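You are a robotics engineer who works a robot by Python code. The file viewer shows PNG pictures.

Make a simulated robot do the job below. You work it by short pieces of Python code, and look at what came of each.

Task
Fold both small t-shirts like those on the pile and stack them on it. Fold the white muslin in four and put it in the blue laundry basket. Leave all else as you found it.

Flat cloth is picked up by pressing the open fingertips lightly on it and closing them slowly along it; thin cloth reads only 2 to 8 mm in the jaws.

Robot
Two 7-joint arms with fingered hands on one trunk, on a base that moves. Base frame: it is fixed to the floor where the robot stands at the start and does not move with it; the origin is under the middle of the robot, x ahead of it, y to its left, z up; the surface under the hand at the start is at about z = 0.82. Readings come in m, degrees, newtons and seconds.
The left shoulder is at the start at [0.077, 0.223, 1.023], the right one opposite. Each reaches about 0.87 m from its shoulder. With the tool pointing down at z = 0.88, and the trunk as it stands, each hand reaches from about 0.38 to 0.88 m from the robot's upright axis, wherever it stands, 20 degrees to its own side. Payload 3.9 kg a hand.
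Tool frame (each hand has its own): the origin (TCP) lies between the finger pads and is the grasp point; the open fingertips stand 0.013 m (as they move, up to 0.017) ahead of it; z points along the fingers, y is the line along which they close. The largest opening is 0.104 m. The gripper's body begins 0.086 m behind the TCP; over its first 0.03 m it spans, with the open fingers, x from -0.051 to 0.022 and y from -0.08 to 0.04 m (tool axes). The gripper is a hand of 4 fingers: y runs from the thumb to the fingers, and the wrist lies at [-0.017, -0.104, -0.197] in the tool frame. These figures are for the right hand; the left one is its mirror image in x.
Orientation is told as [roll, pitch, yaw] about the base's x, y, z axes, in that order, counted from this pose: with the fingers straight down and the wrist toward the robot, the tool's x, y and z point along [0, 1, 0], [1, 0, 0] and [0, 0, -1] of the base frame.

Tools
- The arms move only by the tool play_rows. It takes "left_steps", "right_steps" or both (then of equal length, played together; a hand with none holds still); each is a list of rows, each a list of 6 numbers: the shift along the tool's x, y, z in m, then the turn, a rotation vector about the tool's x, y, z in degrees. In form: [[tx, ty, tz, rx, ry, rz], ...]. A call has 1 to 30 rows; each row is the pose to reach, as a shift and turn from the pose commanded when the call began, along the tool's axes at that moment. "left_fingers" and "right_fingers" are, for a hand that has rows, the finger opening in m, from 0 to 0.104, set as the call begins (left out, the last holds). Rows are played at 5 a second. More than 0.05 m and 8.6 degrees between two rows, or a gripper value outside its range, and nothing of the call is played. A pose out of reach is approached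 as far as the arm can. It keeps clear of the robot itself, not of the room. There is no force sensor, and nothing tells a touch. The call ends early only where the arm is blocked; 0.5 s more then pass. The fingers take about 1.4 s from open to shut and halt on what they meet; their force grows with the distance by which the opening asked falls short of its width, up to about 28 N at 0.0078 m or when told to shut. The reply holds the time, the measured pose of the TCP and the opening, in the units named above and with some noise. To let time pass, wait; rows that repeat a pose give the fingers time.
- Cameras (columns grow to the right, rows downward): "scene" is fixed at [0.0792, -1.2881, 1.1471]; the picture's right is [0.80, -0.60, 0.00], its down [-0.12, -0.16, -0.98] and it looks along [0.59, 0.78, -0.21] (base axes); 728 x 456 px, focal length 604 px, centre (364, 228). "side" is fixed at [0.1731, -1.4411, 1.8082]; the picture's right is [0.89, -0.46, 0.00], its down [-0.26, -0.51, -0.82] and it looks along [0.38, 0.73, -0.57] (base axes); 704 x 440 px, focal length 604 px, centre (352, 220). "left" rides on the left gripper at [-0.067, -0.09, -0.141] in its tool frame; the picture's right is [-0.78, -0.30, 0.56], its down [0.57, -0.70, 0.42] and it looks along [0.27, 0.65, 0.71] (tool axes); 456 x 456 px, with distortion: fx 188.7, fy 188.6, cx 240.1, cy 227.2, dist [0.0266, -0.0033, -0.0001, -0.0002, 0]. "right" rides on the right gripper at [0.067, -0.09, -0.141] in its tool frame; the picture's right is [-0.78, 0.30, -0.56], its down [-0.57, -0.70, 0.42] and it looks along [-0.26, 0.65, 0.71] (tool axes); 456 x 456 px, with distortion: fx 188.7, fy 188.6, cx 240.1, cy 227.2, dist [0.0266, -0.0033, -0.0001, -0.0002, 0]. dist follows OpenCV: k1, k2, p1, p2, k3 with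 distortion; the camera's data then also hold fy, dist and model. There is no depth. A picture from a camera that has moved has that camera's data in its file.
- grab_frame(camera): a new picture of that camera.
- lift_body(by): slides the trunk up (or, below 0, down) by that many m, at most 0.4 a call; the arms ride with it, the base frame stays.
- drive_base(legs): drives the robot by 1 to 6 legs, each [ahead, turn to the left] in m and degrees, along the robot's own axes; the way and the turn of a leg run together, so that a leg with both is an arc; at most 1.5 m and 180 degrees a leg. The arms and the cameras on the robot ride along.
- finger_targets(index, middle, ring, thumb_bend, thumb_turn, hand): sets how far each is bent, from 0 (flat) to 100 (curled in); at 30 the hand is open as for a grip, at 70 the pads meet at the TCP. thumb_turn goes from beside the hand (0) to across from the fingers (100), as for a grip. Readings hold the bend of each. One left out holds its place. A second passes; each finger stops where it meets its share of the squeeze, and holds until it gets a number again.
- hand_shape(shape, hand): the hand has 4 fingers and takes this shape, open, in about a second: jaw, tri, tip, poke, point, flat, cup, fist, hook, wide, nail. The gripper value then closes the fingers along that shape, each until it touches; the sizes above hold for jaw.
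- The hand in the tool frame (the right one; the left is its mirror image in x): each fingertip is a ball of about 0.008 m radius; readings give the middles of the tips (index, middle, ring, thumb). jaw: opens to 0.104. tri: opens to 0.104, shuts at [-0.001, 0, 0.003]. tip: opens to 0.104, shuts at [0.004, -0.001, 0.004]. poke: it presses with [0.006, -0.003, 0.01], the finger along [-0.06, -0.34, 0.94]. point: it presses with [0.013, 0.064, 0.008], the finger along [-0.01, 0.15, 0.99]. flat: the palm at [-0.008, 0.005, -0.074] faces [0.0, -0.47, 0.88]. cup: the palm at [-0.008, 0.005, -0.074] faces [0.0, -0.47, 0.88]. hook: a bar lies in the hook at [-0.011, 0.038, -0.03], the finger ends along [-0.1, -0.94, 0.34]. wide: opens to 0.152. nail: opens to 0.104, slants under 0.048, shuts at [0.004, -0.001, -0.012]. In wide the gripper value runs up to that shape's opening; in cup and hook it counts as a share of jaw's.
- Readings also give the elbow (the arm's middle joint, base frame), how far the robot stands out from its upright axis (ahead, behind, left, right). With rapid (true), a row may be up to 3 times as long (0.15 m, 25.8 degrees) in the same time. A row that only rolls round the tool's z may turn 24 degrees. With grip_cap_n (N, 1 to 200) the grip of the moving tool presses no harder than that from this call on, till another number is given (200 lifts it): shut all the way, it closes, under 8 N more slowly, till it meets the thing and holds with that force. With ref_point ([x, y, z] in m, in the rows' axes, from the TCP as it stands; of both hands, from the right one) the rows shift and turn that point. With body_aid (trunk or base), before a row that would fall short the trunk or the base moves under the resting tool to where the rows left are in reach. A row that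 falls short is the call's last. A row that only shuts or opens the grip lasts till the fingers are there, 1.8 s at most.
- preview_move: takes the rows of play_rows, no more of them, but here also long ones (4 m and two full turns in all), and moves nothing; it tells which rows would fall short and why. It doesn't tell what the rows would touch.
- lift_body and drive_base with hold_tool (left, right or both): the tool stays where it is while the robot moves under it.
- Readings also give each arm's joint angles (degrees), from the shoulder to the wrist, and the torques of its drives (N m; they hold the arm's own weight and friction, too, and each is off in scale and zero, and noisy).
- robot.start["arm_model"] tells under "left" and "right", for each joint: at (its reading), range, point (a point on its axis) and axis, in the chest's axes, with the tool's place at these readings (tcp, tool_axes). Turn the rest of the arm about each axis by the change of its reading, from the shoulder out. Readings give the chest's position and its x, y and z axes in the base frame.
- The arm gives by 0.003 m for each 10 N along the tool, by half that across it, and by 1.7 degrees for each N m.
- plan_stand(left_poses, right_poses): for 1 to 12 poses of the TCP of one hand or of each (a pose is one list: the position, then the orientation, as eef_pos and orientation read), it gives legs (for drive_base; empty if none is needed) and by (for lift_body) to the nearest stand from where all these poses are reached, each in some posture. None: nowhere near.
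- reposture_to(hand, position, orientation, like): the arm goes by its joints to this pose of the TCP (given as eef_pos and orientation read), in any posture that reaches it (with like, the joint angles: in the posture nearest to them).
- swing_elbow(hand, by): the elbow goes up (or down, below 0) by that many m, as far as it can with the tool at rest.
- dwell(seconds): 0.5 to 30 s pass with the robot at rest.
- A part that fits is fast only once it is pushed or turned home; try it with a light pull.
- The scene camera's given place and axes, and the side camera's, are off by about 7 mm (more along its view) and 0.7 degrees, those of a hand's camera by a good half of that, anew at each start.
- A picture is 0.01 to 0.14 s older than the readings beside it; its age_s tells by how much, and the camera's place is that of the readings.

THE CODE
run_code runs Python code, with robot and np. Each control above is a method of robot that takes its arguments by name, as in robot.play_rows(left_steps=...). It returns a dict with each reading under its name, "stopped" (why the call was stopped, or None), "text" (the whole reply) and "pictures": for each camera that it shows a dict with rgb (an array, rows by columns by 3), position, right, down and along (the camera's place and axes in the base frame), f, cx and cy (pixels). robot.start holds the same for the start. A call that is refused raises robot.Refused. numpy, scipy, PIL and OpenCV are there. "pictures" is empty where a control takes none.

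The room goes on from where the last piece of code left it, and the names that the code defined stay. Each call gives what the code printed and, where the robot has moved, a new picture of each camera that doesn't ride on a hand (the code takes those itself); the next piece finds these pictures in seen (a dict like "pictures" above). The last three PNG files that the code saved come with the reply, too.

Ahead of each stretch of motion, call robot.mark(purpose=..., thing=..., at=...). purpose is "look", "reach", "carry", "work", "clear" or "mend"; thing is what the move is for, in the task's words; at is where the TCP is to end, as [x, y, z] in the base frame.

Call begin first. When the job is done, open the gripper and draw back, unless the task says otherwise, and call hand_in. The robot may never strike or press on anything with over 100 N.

Request:
begin()

```text
The code runs in /workdir/runs/start0.
time_s: 0.0
left_eef_pos: [0.4863, 0.358, 1.0107]
left_orientation: [0.1, 0.5, -0.3]
left_width: 0.1037
left_shape: jaw
left_bend: [30.0, 30.0, 30.0, 30.0, 98.0]
left_fingertips: [[-0.0123, 0.0588, 0.0035], [0.0113, 0.0601, 0.0042], [0.0353, 0.0603, 0.0], [0.0003, -0.06, 0.0012]]
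left_joint angles: [19.5, 74.2, 18.5, 126.9, 75.7, -100.3, 35.5]
left_joint torques: [10.53, 9.75, 10.55, 0.61, -1.29, 0.65, 0.01]
left_elbow: [0.1529, 0.498, 0.971]
right_eef_pos: [0.5071, -0.0308, 0.9374]
right_orientation: [0.1, -0.5, -0.3]
right_width: 0.1036
right_shape: jaw
right_bend: [30.0, 30.0, 30.0, 30.0, 98.0]
right_fingertips: [[0.0121, 0.0586, 0.0037], [-0.0109, 0.0598, 0.0038], [-0.0349, 0.0587, -0.0004], [0.0004, -0.0596, 0.0005]]
right_joint angles: [81.5, 55.7, -52.6, 111.5, -114.9, 93.5, -111.3]
right_joint torques: [14.59, 3.53, 8.42, -0.93, 0.24, -0.18, 0.0]
right_elbow: [0.3311, -0.3769, 1.07]
trunk travel left (down, up): [-0.475, 0.465]
robot x, y, heading: [-0.0035, -0.0053, -0.2]
stands out: [0.58, 0.24, 0.58, 0.44]
chest position: [0.0002, 0.0001, 1.0221]
chest axes: [[1.0, 0.0, -0.0002], [0.0, 1.0, -0.0001], [0.0002, 0.0001, 1.0]]
at 0 s; pictures: scene, side
```

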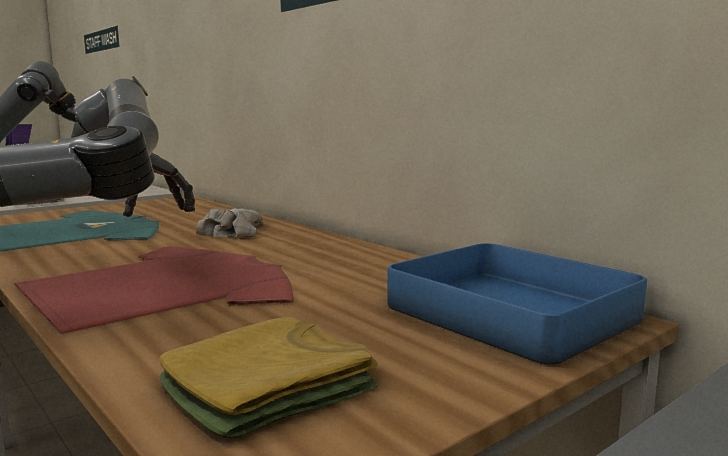

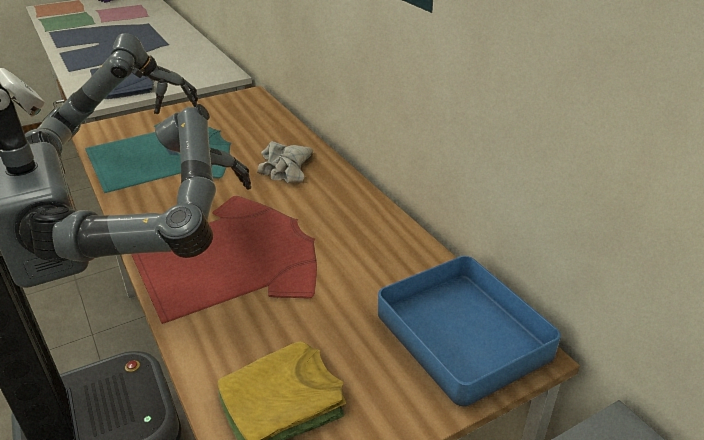

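```python
from PIL import Image
import cv2, json
S=robot.start
print(S.keys())
for k,v in S['pictures'].items():
    print(k,{a:(b if a!='rgb' else b.shape) for a,b in v.items()})
print(S['arm_model'])
L=robot.grab_frame(camera='left'); R=robot.grab_frame(camera='right')
print(L.keys())
for r in (L,R):
  for k,v in r['pictures'].items():
    print(k,{a:(b if a!='rgb' else b.shape) for a,b in v.items()})
def up(a,s): return cv2.resize(a,None,fx=s,fy=s,interpolation=cv2.INTER_CUBIC)
Image.fromarray(up(np.hstack([L['pictures']['left']['rgb'],R['pictures']['right']['rgb']]),2)).save('hands.png')
Image.fromarray(up(S['pictures']['scene']['rgb'],2.5)).save('scene.png')
Image.fromarray(up(S['pictures']['side']['rgb'],2.5)).save('side.png')
```

```text
dict_keys(['stopped', 'text', 'time_s', 'left_eef_pos', 'left_orientation', 'left_width', 'left_shape', 'left_bend', 'left_fingertips', 'left_joint angles', 'left_joint torques', 'left_elbow', 'right_eef_pos', 'right_orientation', 'right_width', 'right_shape', 'right_bend', 'right_fingertips', 'right_joint angles', 'right_joint torques', 'right_elbow', 'trunk travel left (down, up)', 'robot x, y, heading', 'stands out', 'chest position', 'chest axes', 'pictures', 'arm_model'])
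scene {'position': array([ 0.0792, -1.2881,  1.1471]), 'right': array([ 0.7982, -0.6023,  0.    ]), 'down': array([-0.1236, -0.1637, -0.9787]), 'along': array([ 0.5895,  0.7813, -0.2051]), 'f': 603.6, 'cx': 364.0, 'cy': 228.0, 'age_s': 0.085, 'rgb': (456, 728, 3)}
right {'position': array([0.4153, 0.0372, 1.0775]), 'right': array([ 0.2885, -0.7774,  0.559 ]), 'down': array([-0.699 , -0.57  , -0.4318]), 'along': array([ 0.6543, -0.2661, -0.7078]), 'f': 188.7, 'cx': 240.1, 'cy': 227.2, 'fy': 188.6, 'dist': array([ 0.0266, -0.0033, -0.0001, -0.0002,  0.    ]), 'model': 'radial', 'age_s': 0.038, 'rgb': (456, 456, 3)}
left {'position': array([0.3976, 0.291 , 1.1518]), 'right': array([-0.3034, -0.7739, -0.5559]), 'down': array([-0.7026,  0.5758, -0.4181]), 'along': array([ 0.6437,  0.2638, -0.7184]), 'f': 188.7, 'cx': 240.1, 'cy': 227.2, 'fy': 188.6, 'dist': array([ 0.0266, -0.0033, -0.0001, -0.0002,  0.    ]), 'model': 'radial', 'age_s': 0.035, 'rgb': (456, 456, 3)}
side {'position': array([ 0.1731, -1.4411,  1.8082]), 'right': array([ 0.8886, -0.4586,  0.    ]), 'down': array([-0.2634, -0.5104, -0.8186]), 'along': array([ 0.3754,  0.7274, -0.5744]), 'f': 604.4, 'cx': 352.0, 'cy': 220.0, 'age_s': 0.081, 'rgb': (440, 704, 3)}
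{'left': {'at': [19.46, 74.23, 18.5, 126.94, 75.71, -100.28, 35.47], 'range': [[-66.0, 170.0], [-23.0, 147.0], [-147.0, 147.0], [2.0, 144.0], [-164.0, 164.0], [-115.0, 115.0], [-172.0, 172.0]], 'point': [[0.0698, 0.1534, 0.0001], [0.0767, 0.2226, 0.0012], [0.0924, 0.3053, -0.0198], [0.1531, 0.4982, -0.0511], [0.2302, 0.4581, 0.0213], [0.383, 0.3748, 0.1862], [0.4158, 0.3747, 0.142]], 'axis': [[0.0, -0.9553, -0.2956], [0.9428, -0.0985, 0.3184], [-0.1813, -0.9532, 0.242], [0.5644, -0.3023, -0.7681], [-0.5348, 0.575, -0.6192], [-0.4701, -0.8114, -0.3473], [-0.5954, 0.0011, 0.8034]], 'slides': [False, False, False, False, False, False, False], 'tcp': [0.4858, 0.3579, -0.0112], 'tool_axes': [[0.0049, 1.0, 0.0023], [1.0, -0.0048, -0.008], [-0.008, 0.0023, -1.0]]}, 'right': {'at': [81.53, 55.67, -52.62, 111.5, -114.94, 93.51, -111.3], 'range': [[-66.0, 170.0], [-23.0, 147.0], [-147.0, 147.0], [2.0, 144.0], [-164.0, 164.0], [-115.0, 115.0], [-172.0, 172.0]], 'point': [[0.0698, -0.1536, 0.0001], [0.0902, -0.218, 0.0168], [0.1573, -0.2725, 0.0232], [0.3313, -0.3774, 0.0477], [0.3868, -0.2854, 0.0828], [0.4004, -0.0476, 0.1107], [0.4339, -0.0477, 0.0671]], 'axis': [[0.0, -0.9554, 0.2954], [-0.1472, -0.2922, -0.945], [0.7743, -0.6286, 0.0738], [-0.2568, -0.2055, 0.9444], [0.2544, 0.9283, 0.2711], [-0.7372, 0.3676, -0.567], [0.6093, -0.0013, -0.793]], 'slides': [False, False, False, False, False, False, False], 'tcp': [0.5067, -0.0309, -0.0848], 'tool_axes': [[0.0045, 1.0, 0.0018], [0.9999, -0.0045, 0.0093], [0.0094, 0.0017, -1.0]]}}
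dict_keys(['stopped', 'text', 'taken', 'pictures'])
left {'position': array([0.3976, 0.291 , 1.1518]), 'right': array([-0.3034, -0.7739, -0.5559]), 'down': array([-0.7026,  0.5758, -0.4181]), 'along': array([ 0.6437,  0.2638, -0.7184]), 'f': 188.7, 'cx': 240.1, 'cy': 227.2, 'fy': 188.6, 'dist': array([ 0.0266, -0.0033, -0.0001, -0.0002,  0.    ]), 'model': 'radial', 'age_s': 0.035, 'rgb': (456, 456, 3)}
right {'position': array([0.4153, 0.0372, 1.0775]), 'right': array([ 0.2885, -0.7774,  0.559 ]), 'down': array([-0.699 , -0.57  , -0.4318]), 'along': array([ 0.6543, -0.2661, -0.7078]), 'f': 188.7, 'cx': 240.1, 'cy': 227.2, 'fy': 188.6, 'dist': array([ 0.0266, -0.0033, -0.0001, -0.0002,  0.    ]), 'model': 'radial', 'age_s': 0.038, 'rgb': (456, 456, 3)}
at 0 s; pictures: hands.png, scene.png, side.png
```

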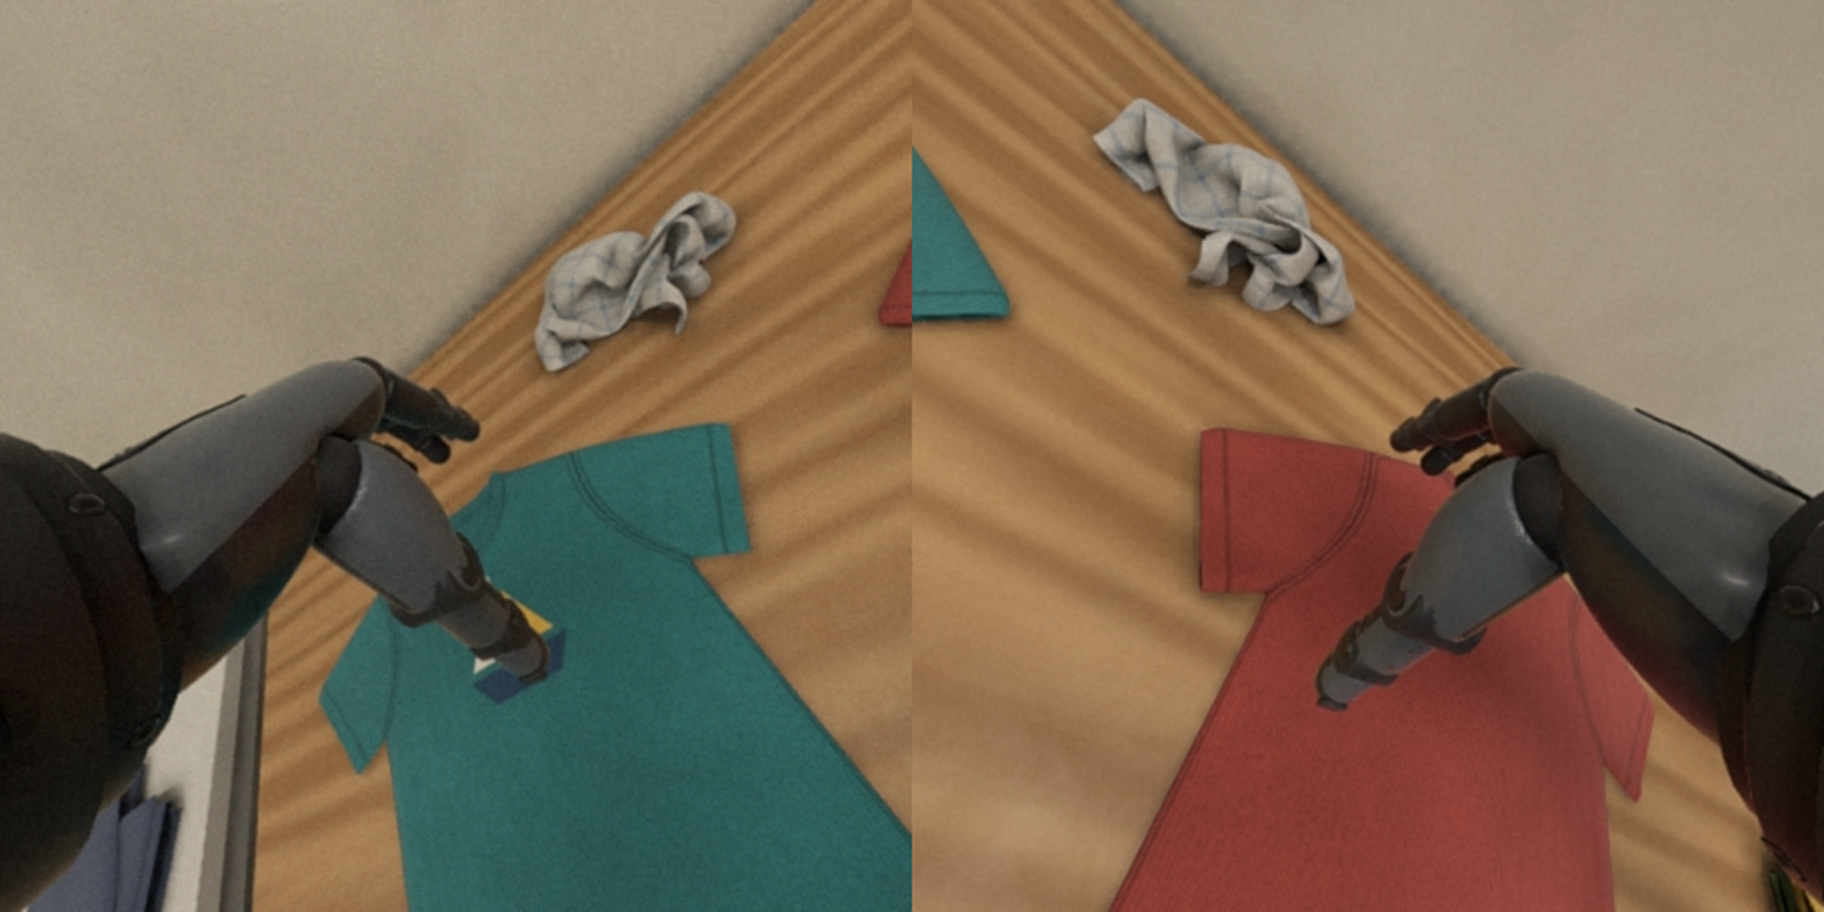

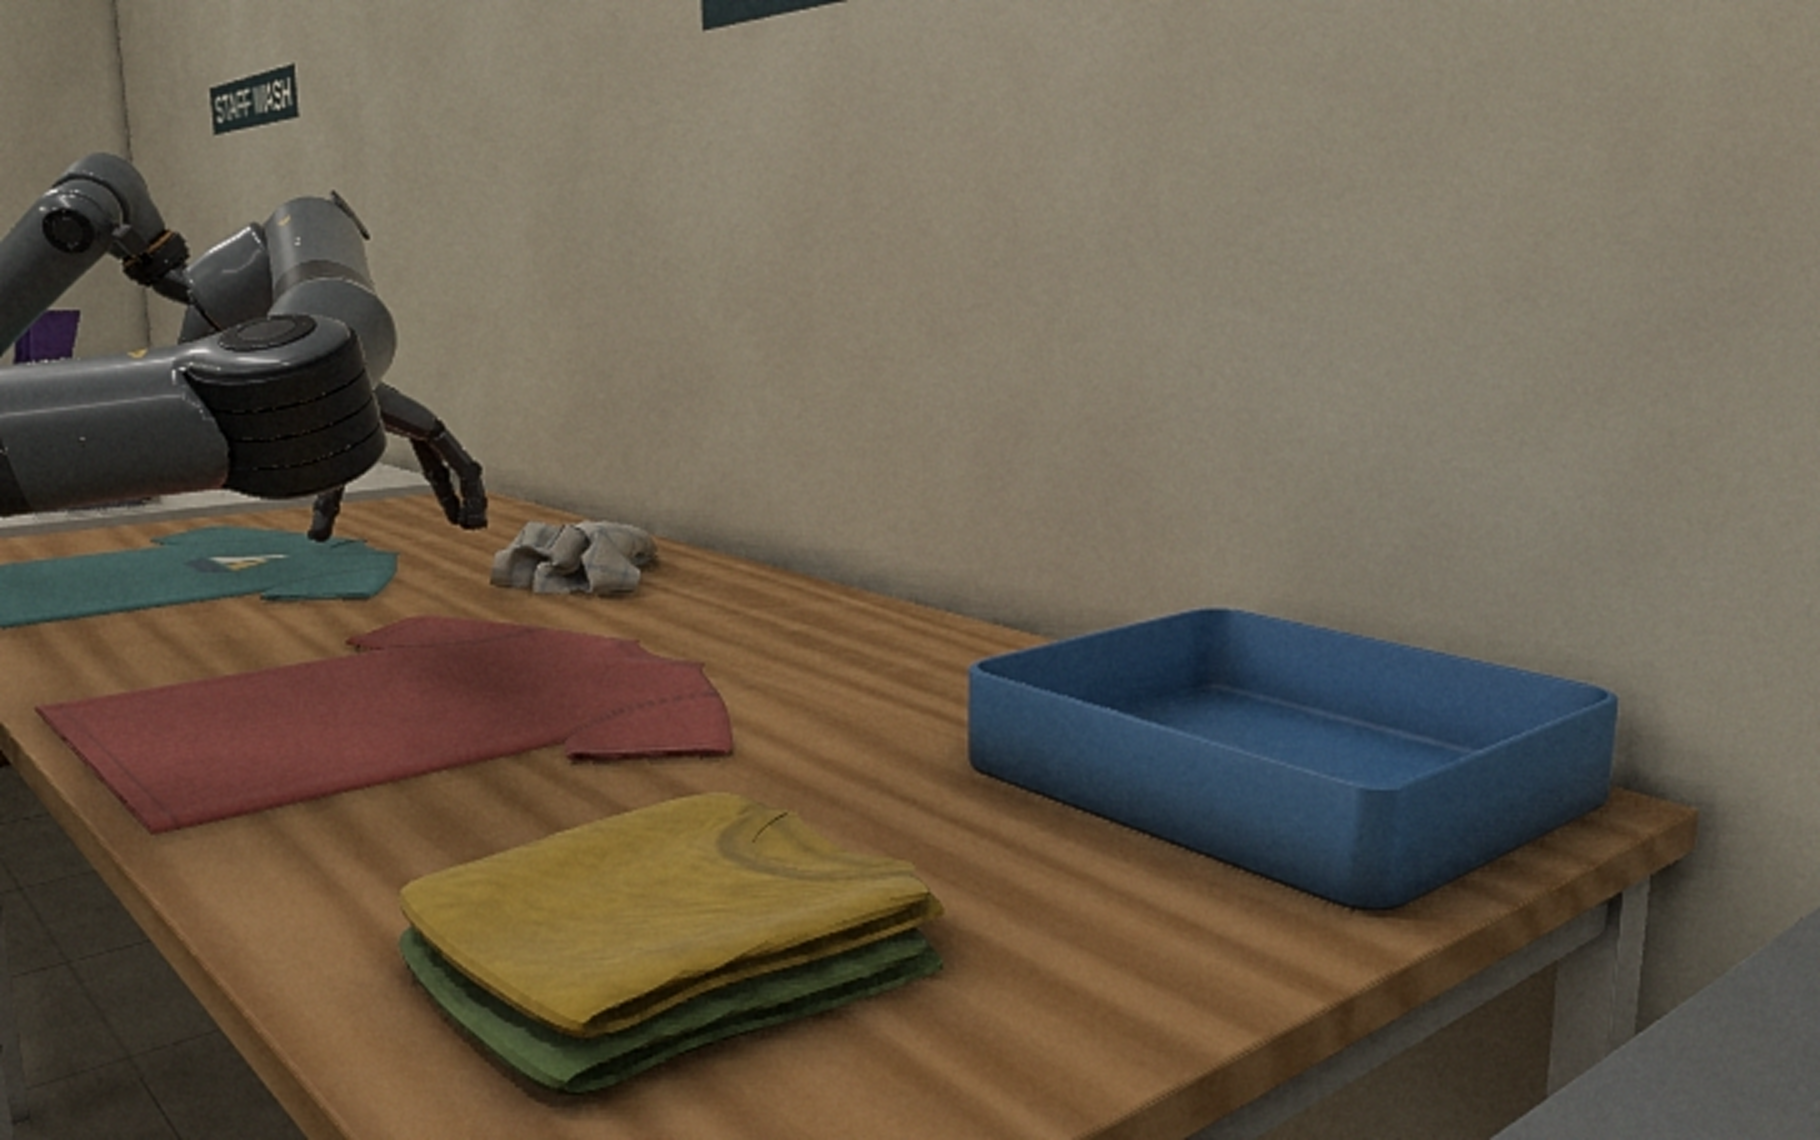

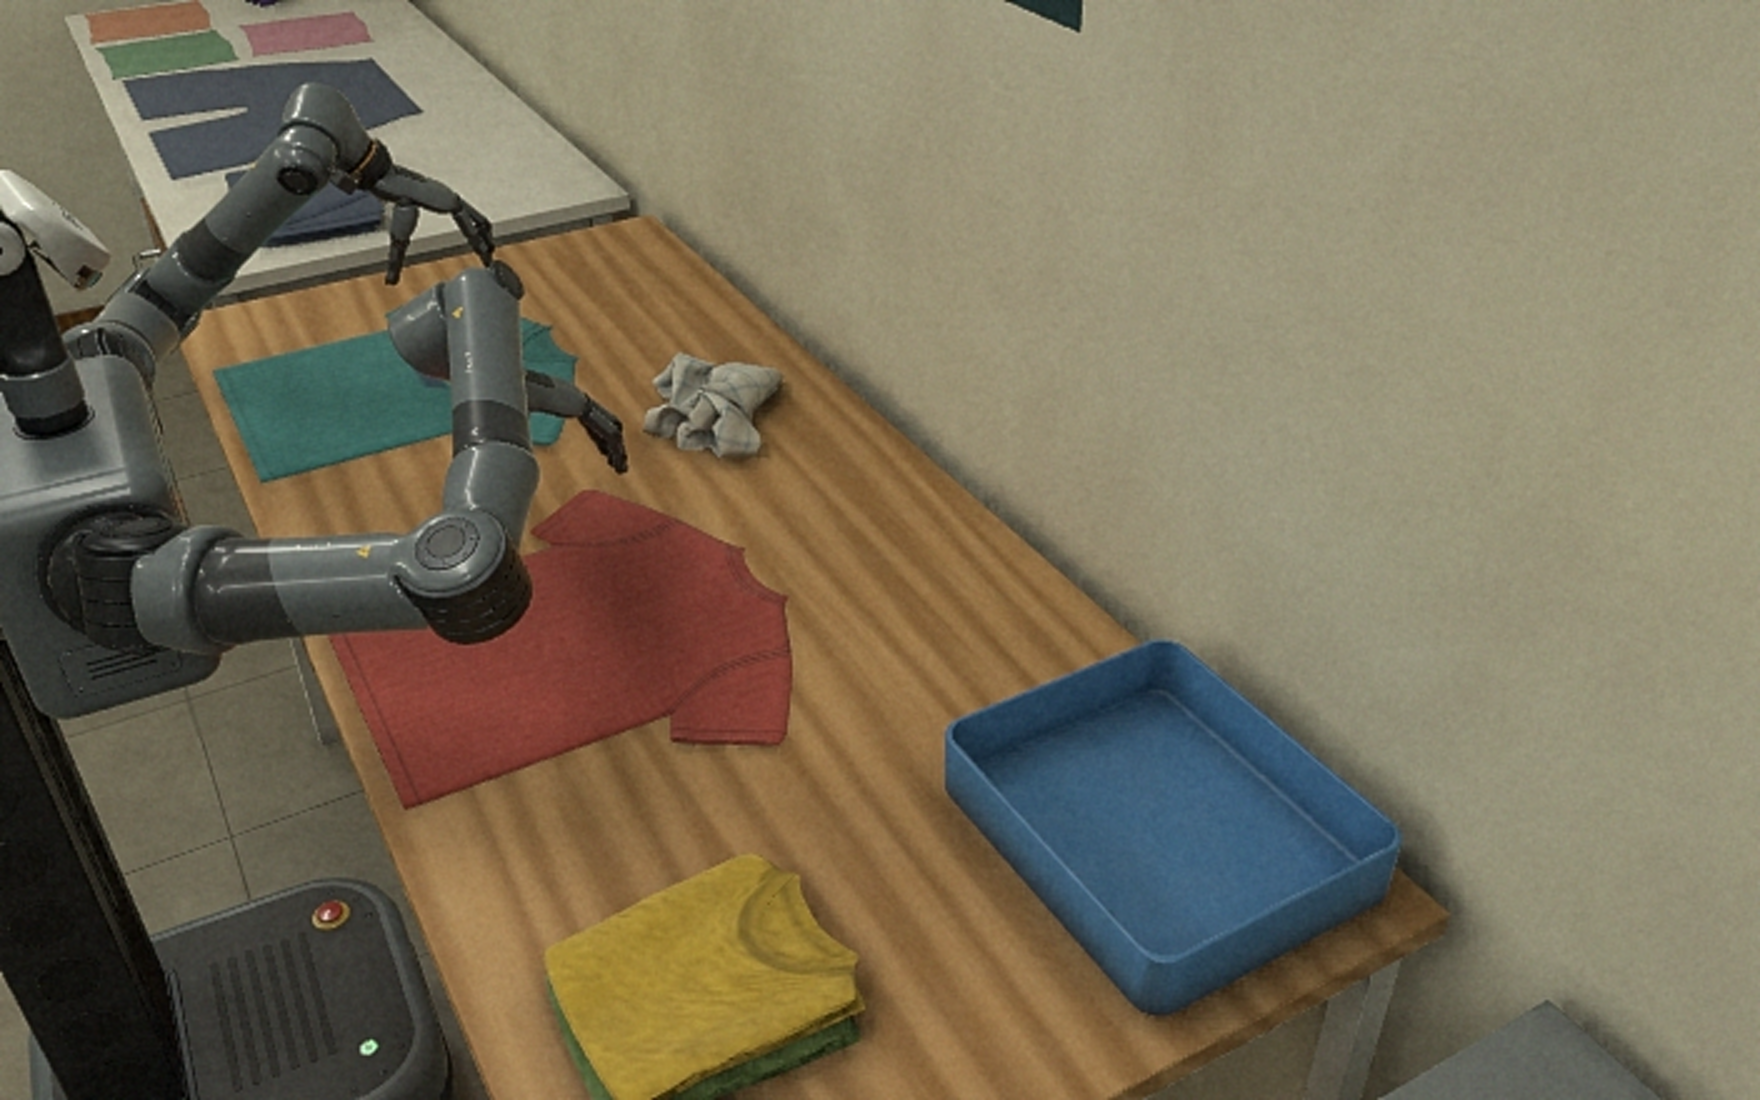

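```python
def proj(c,P):
    P=np.asarray(P,float); d=P-c['position']
    z=d@c['along']; x=(d@c['right'])/z; y=(d@c['down'])/z
    if 'dist' in c:
        k1,k2,p1,p2,k3=c['dist']; r2=x*x+y*y; g=1+k1*r2+k2*r2*r2+k3*r2**3
        x,y=x*g+2*p1*x*y+p2*(r2+2*x*x), y*g+p1*(r2+2*y*y)+2*p2*x*y
        z=np.where(r2>4,-1,z)
    u=c['cx']+c['f']*x; v=c['cy']+c.get('fy',c['f'])*y
    return np.stack([np.where(z>0,u,-999),np.where(z>0,v,-999)],-1)
def ray(c,u,v):
    x=(u-c['cx'])/c['f']; y=(v-c['cy'])/c.get('fy',c['f'])
    if 'dist' in c:
        K=np.array([[c['f'],0,c['cx']],[0,c['fy'],c['cy']],[0,0,1]])
        x,y=cv2.undistortPoints(np.array([[[u,v]]],float),K,np.array(c['dist']))[0,0]
    d=c['along']+x*c['right']+y*c['down']; return d/np.linalg.norm(d)
def hit(c,u,v,z=0.82):
    d=ray(c,u,v); return c['position']+d*(z-c['position'][2])/d[2]
def tri(obs):
    A=np.zeros((3,3));b=np.zeros(3)
    for c,u,v in obs:
        d=ray(c,u,v);M=np.eye(3)-np.outer(d,d);A+=M;b+=M@c['position']
    p=np.linalg.solve(A,b)
    return p,[np.linalg.norm(np.cross(p-c['position'],ray(c,u,v))) for c,u,v in obs]
def ortho(c,xr=(0.1,1.05),yr=(-1.0,0.9),z=0.82,res=0.001,grid=0.1,gain=1.3):
    xs=np.arange(xr[1],xr[0],-res); ys=np.arange(yr[1],yr[0],-res)
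    X,Y=np.meshgrid(xs,ys,indexing='ij')
    uv=proj(c,np.stack([X,Y,np.full_like(X,z)],-1)).astype(np.float32)
    im=cv2.remap(c['rgb'],uv[...,0]-0.5*0,uv[...,1]-0.5*0,cv2.INTER_CUBIC)
    im=np.clip(im*gain,0,255).astype(np.uint8)
    if grid:
        ov=im.copy()
        for x in np.arange(np.ceil(xr[0]/grid)*grid,xr[1],grid):
            r=int(round((xr[1]-x)/res)); cv2.line(ov,(0,r),(im.shape[1],r),(255,255,255),1)
        for y in np.arange(np.ceil(yr[0]/grid)*grid,yr[1],grid):
            q=int(round((yr[1]-y)/res)); cv2.line(ov,(q,0),(q,im.shape[0]),(255,255,255),1)
        im=cv2.addWeighted(im,0.7,ov,0.3,0)
        for x in np.arange(np.ceil(xr[0]/grid)*grid,xr[1],grid):
            r=int(round((xr[1]-x)/res)); cv2.putText(im,'%.2f'%x,(2,r-2),0,0.45,(255,255,0),1)
        for y in np.arange(np.ceil(yr[0]/grid)*grid,yr[1],grid):
            q=int(round((yr[1]-y)/res)); cv2.putText(im,'%.2f'%y,(q+2,12),0,0.45,(255,255,0),1)
    return im
def sv(n,a): Image.fromarray(a).save(n)
P0=S['pictures']
sv('o1.png',ortho(P0['side']))
sv('o2.png',ortho(P0['scene']))
a=ortho(P0['left']);b=ortho(P0['right']); a[:,760:]=b[:,760:]
sv('o3.png',a)
```

```text
at 0 s; pictures: o1.png, o2.png, o3.png
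```

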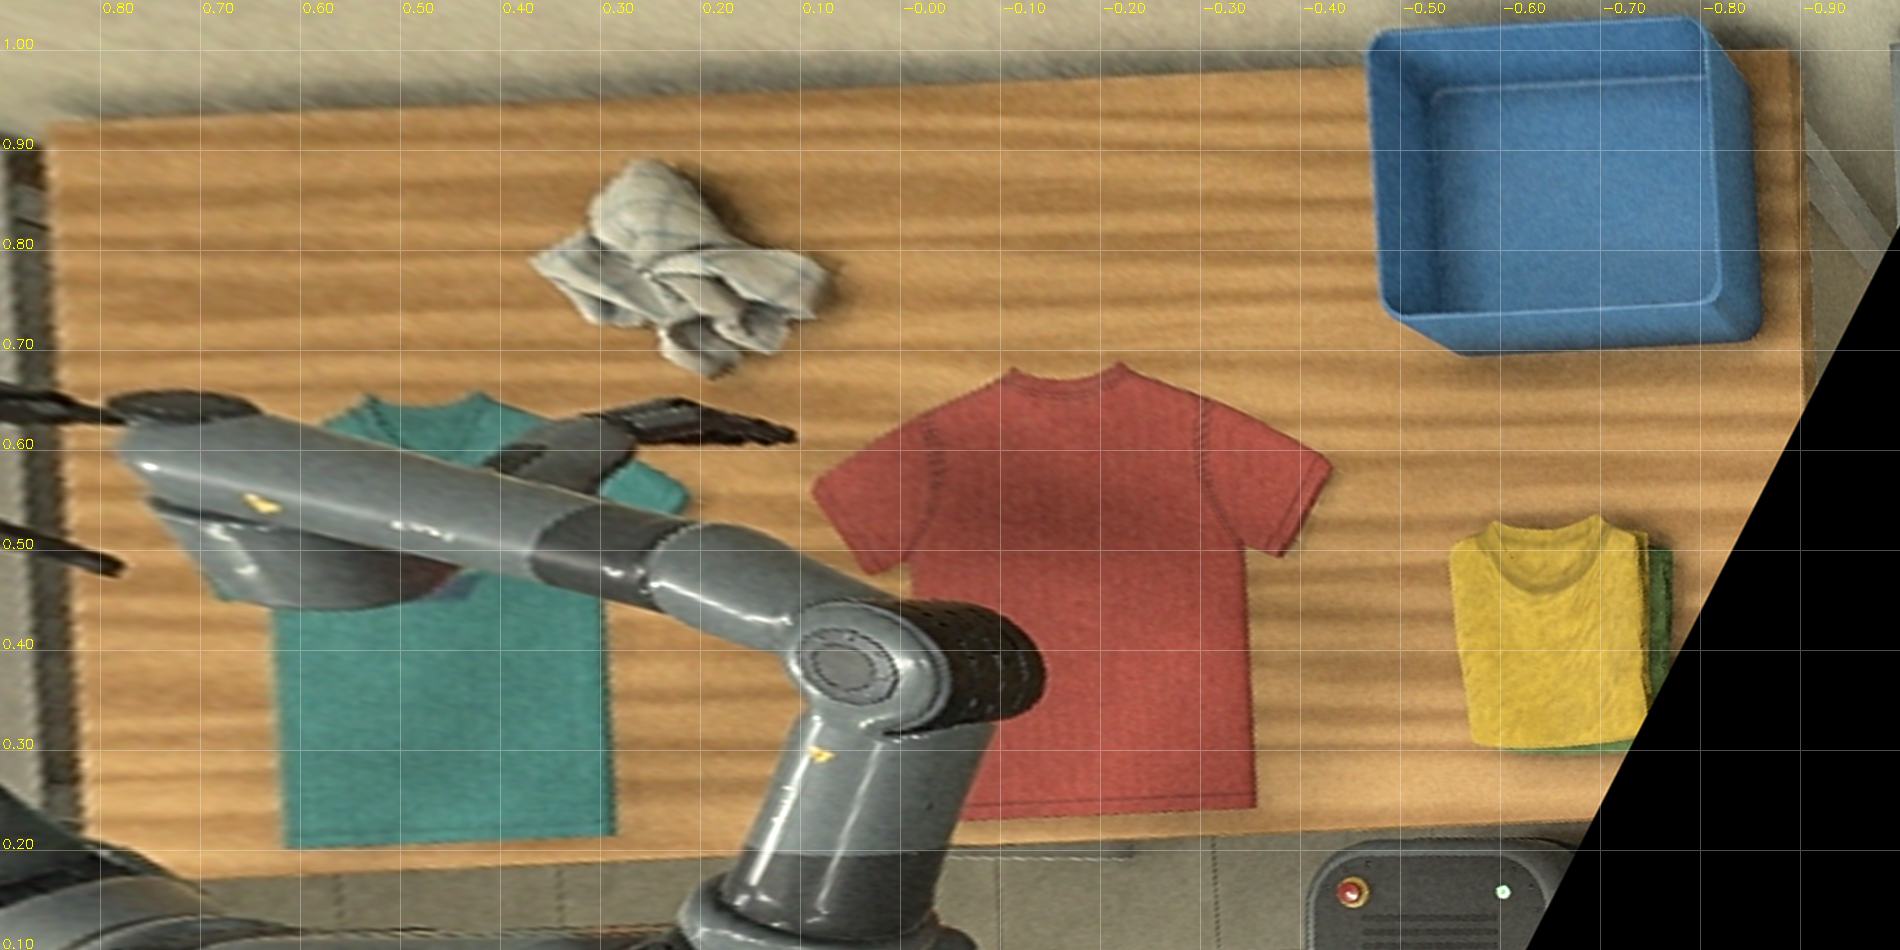

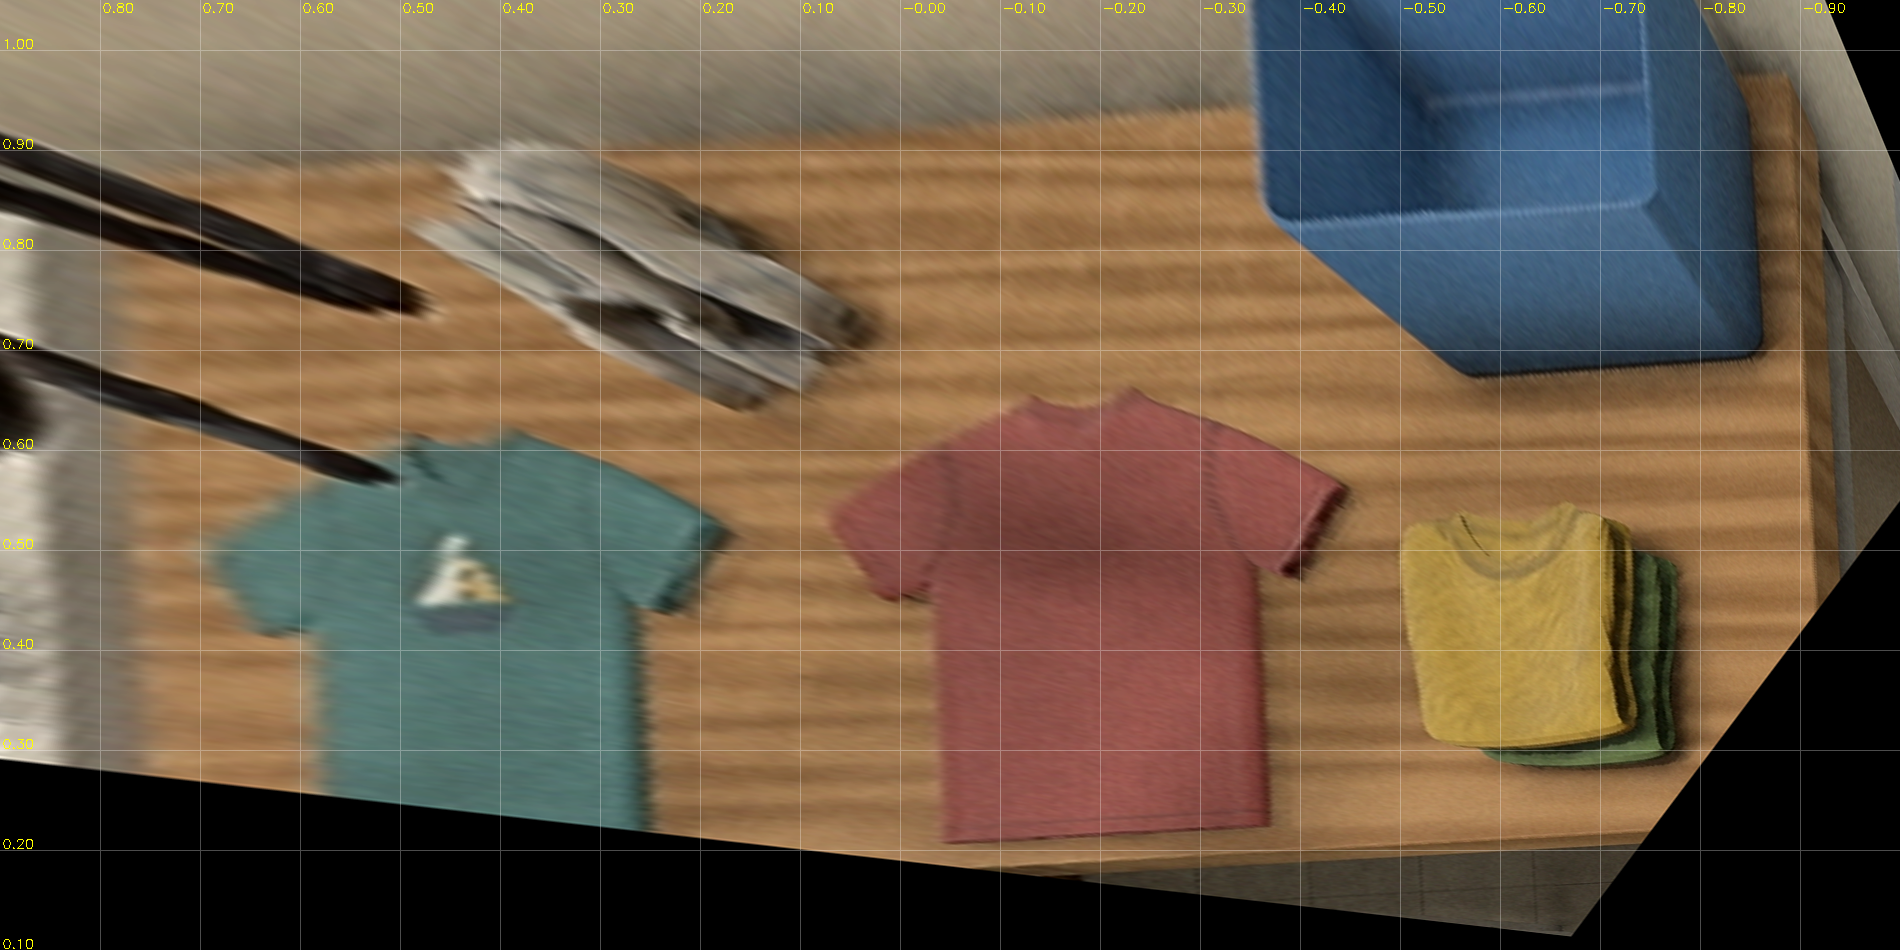

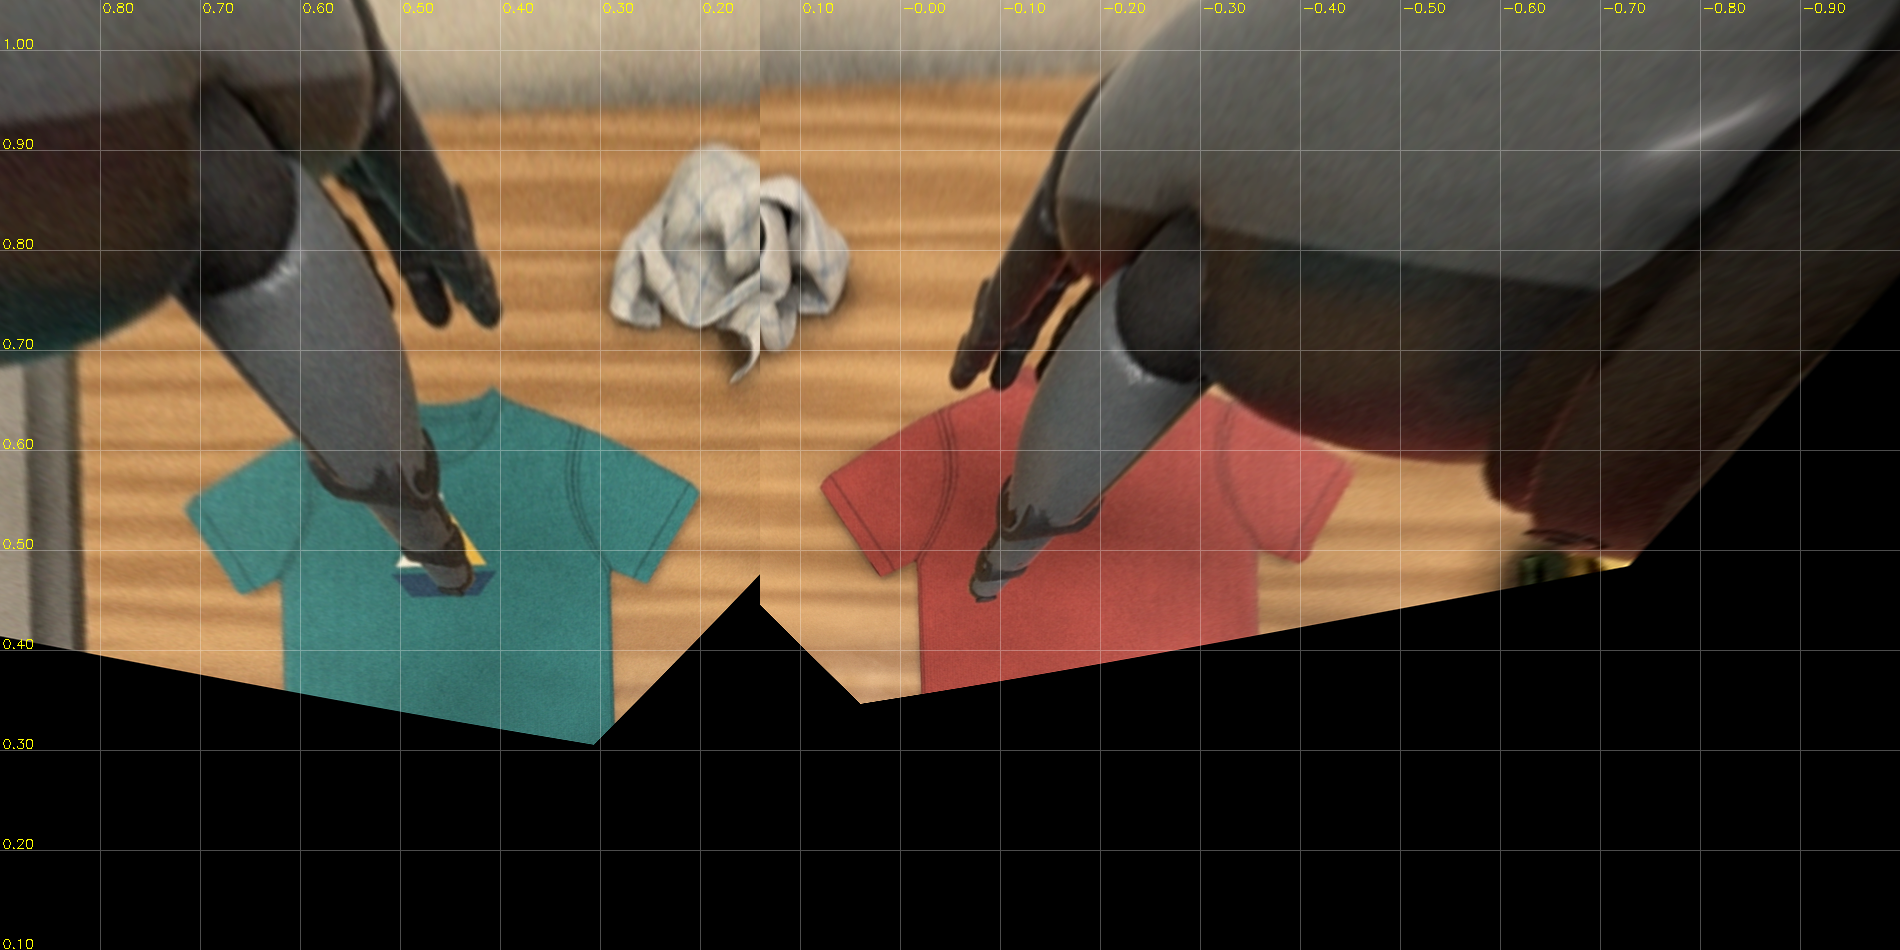

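```python
def grab(cam,n=6):
    fs=[robot.grab_frame(camera=cam)['pictures'][cam] for _ in range(n)]
    c=dict(fs[-1]); c['rgb']=np.mean([f['rgb'].astype(float) for f in fs],0).round().astype(np.uint8); return c
import time
t=time.time()
A0={k:grab(k,8) for k in ('scene','side','left','right')}
print(time.time()-t)
def crop(c,u0,v0,u1,v1,s,gain=1.4,ticks=20):
    a=c['rgb'][v0:v1,u0:u1]; a=np.clip(cv2.resize(a,None,fx=s,fy=s,interpolation=cv2.INTER_LANCZOS4)*gain,0,255).astype(np.uint8)
    if ticks:
        for u in range(-(-u0//ticks)*ticks,u1,ticks):
            q=int((u-u0+.5)*s); cv2.line(a,(q,0),(q,8),(255,255,0),1); cv2.putText(a,str(u),(q+2,18),0,0.4,(255,255,0),1)
        for v in range(-(-v0//ticks)*ticks,v1,ticks):
            q=int((v-v0+.5)*s); cv2.line(a,(0,q),(8,q),(255,255,0),1); cv2.putText(a,str(v),(10,q+4),0,0.4,(255,255,0),1)
    return a
def hs(*ims):
    h=max(i.shape[0] for i in ims); return np.hstack([np.pad(i,((0,h-i.shape[0]),(0,0),(0,0))) for i in ims])
sv('a.png',crop(A0['scene'],145,300,395,450,7))
sv('b.png',hs(crop(A0['side'],205,330,360,440,6),crop(A0['side'],10,0,200,120,5)))
sv('c.png',hs(crop(A0['left'],255,85,380,200,7),crop(A0['right'],80,40,230,175,6)))
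```

```text
13.012145280838013
at 0 s; pictures: a.png, b.png, c.png
```

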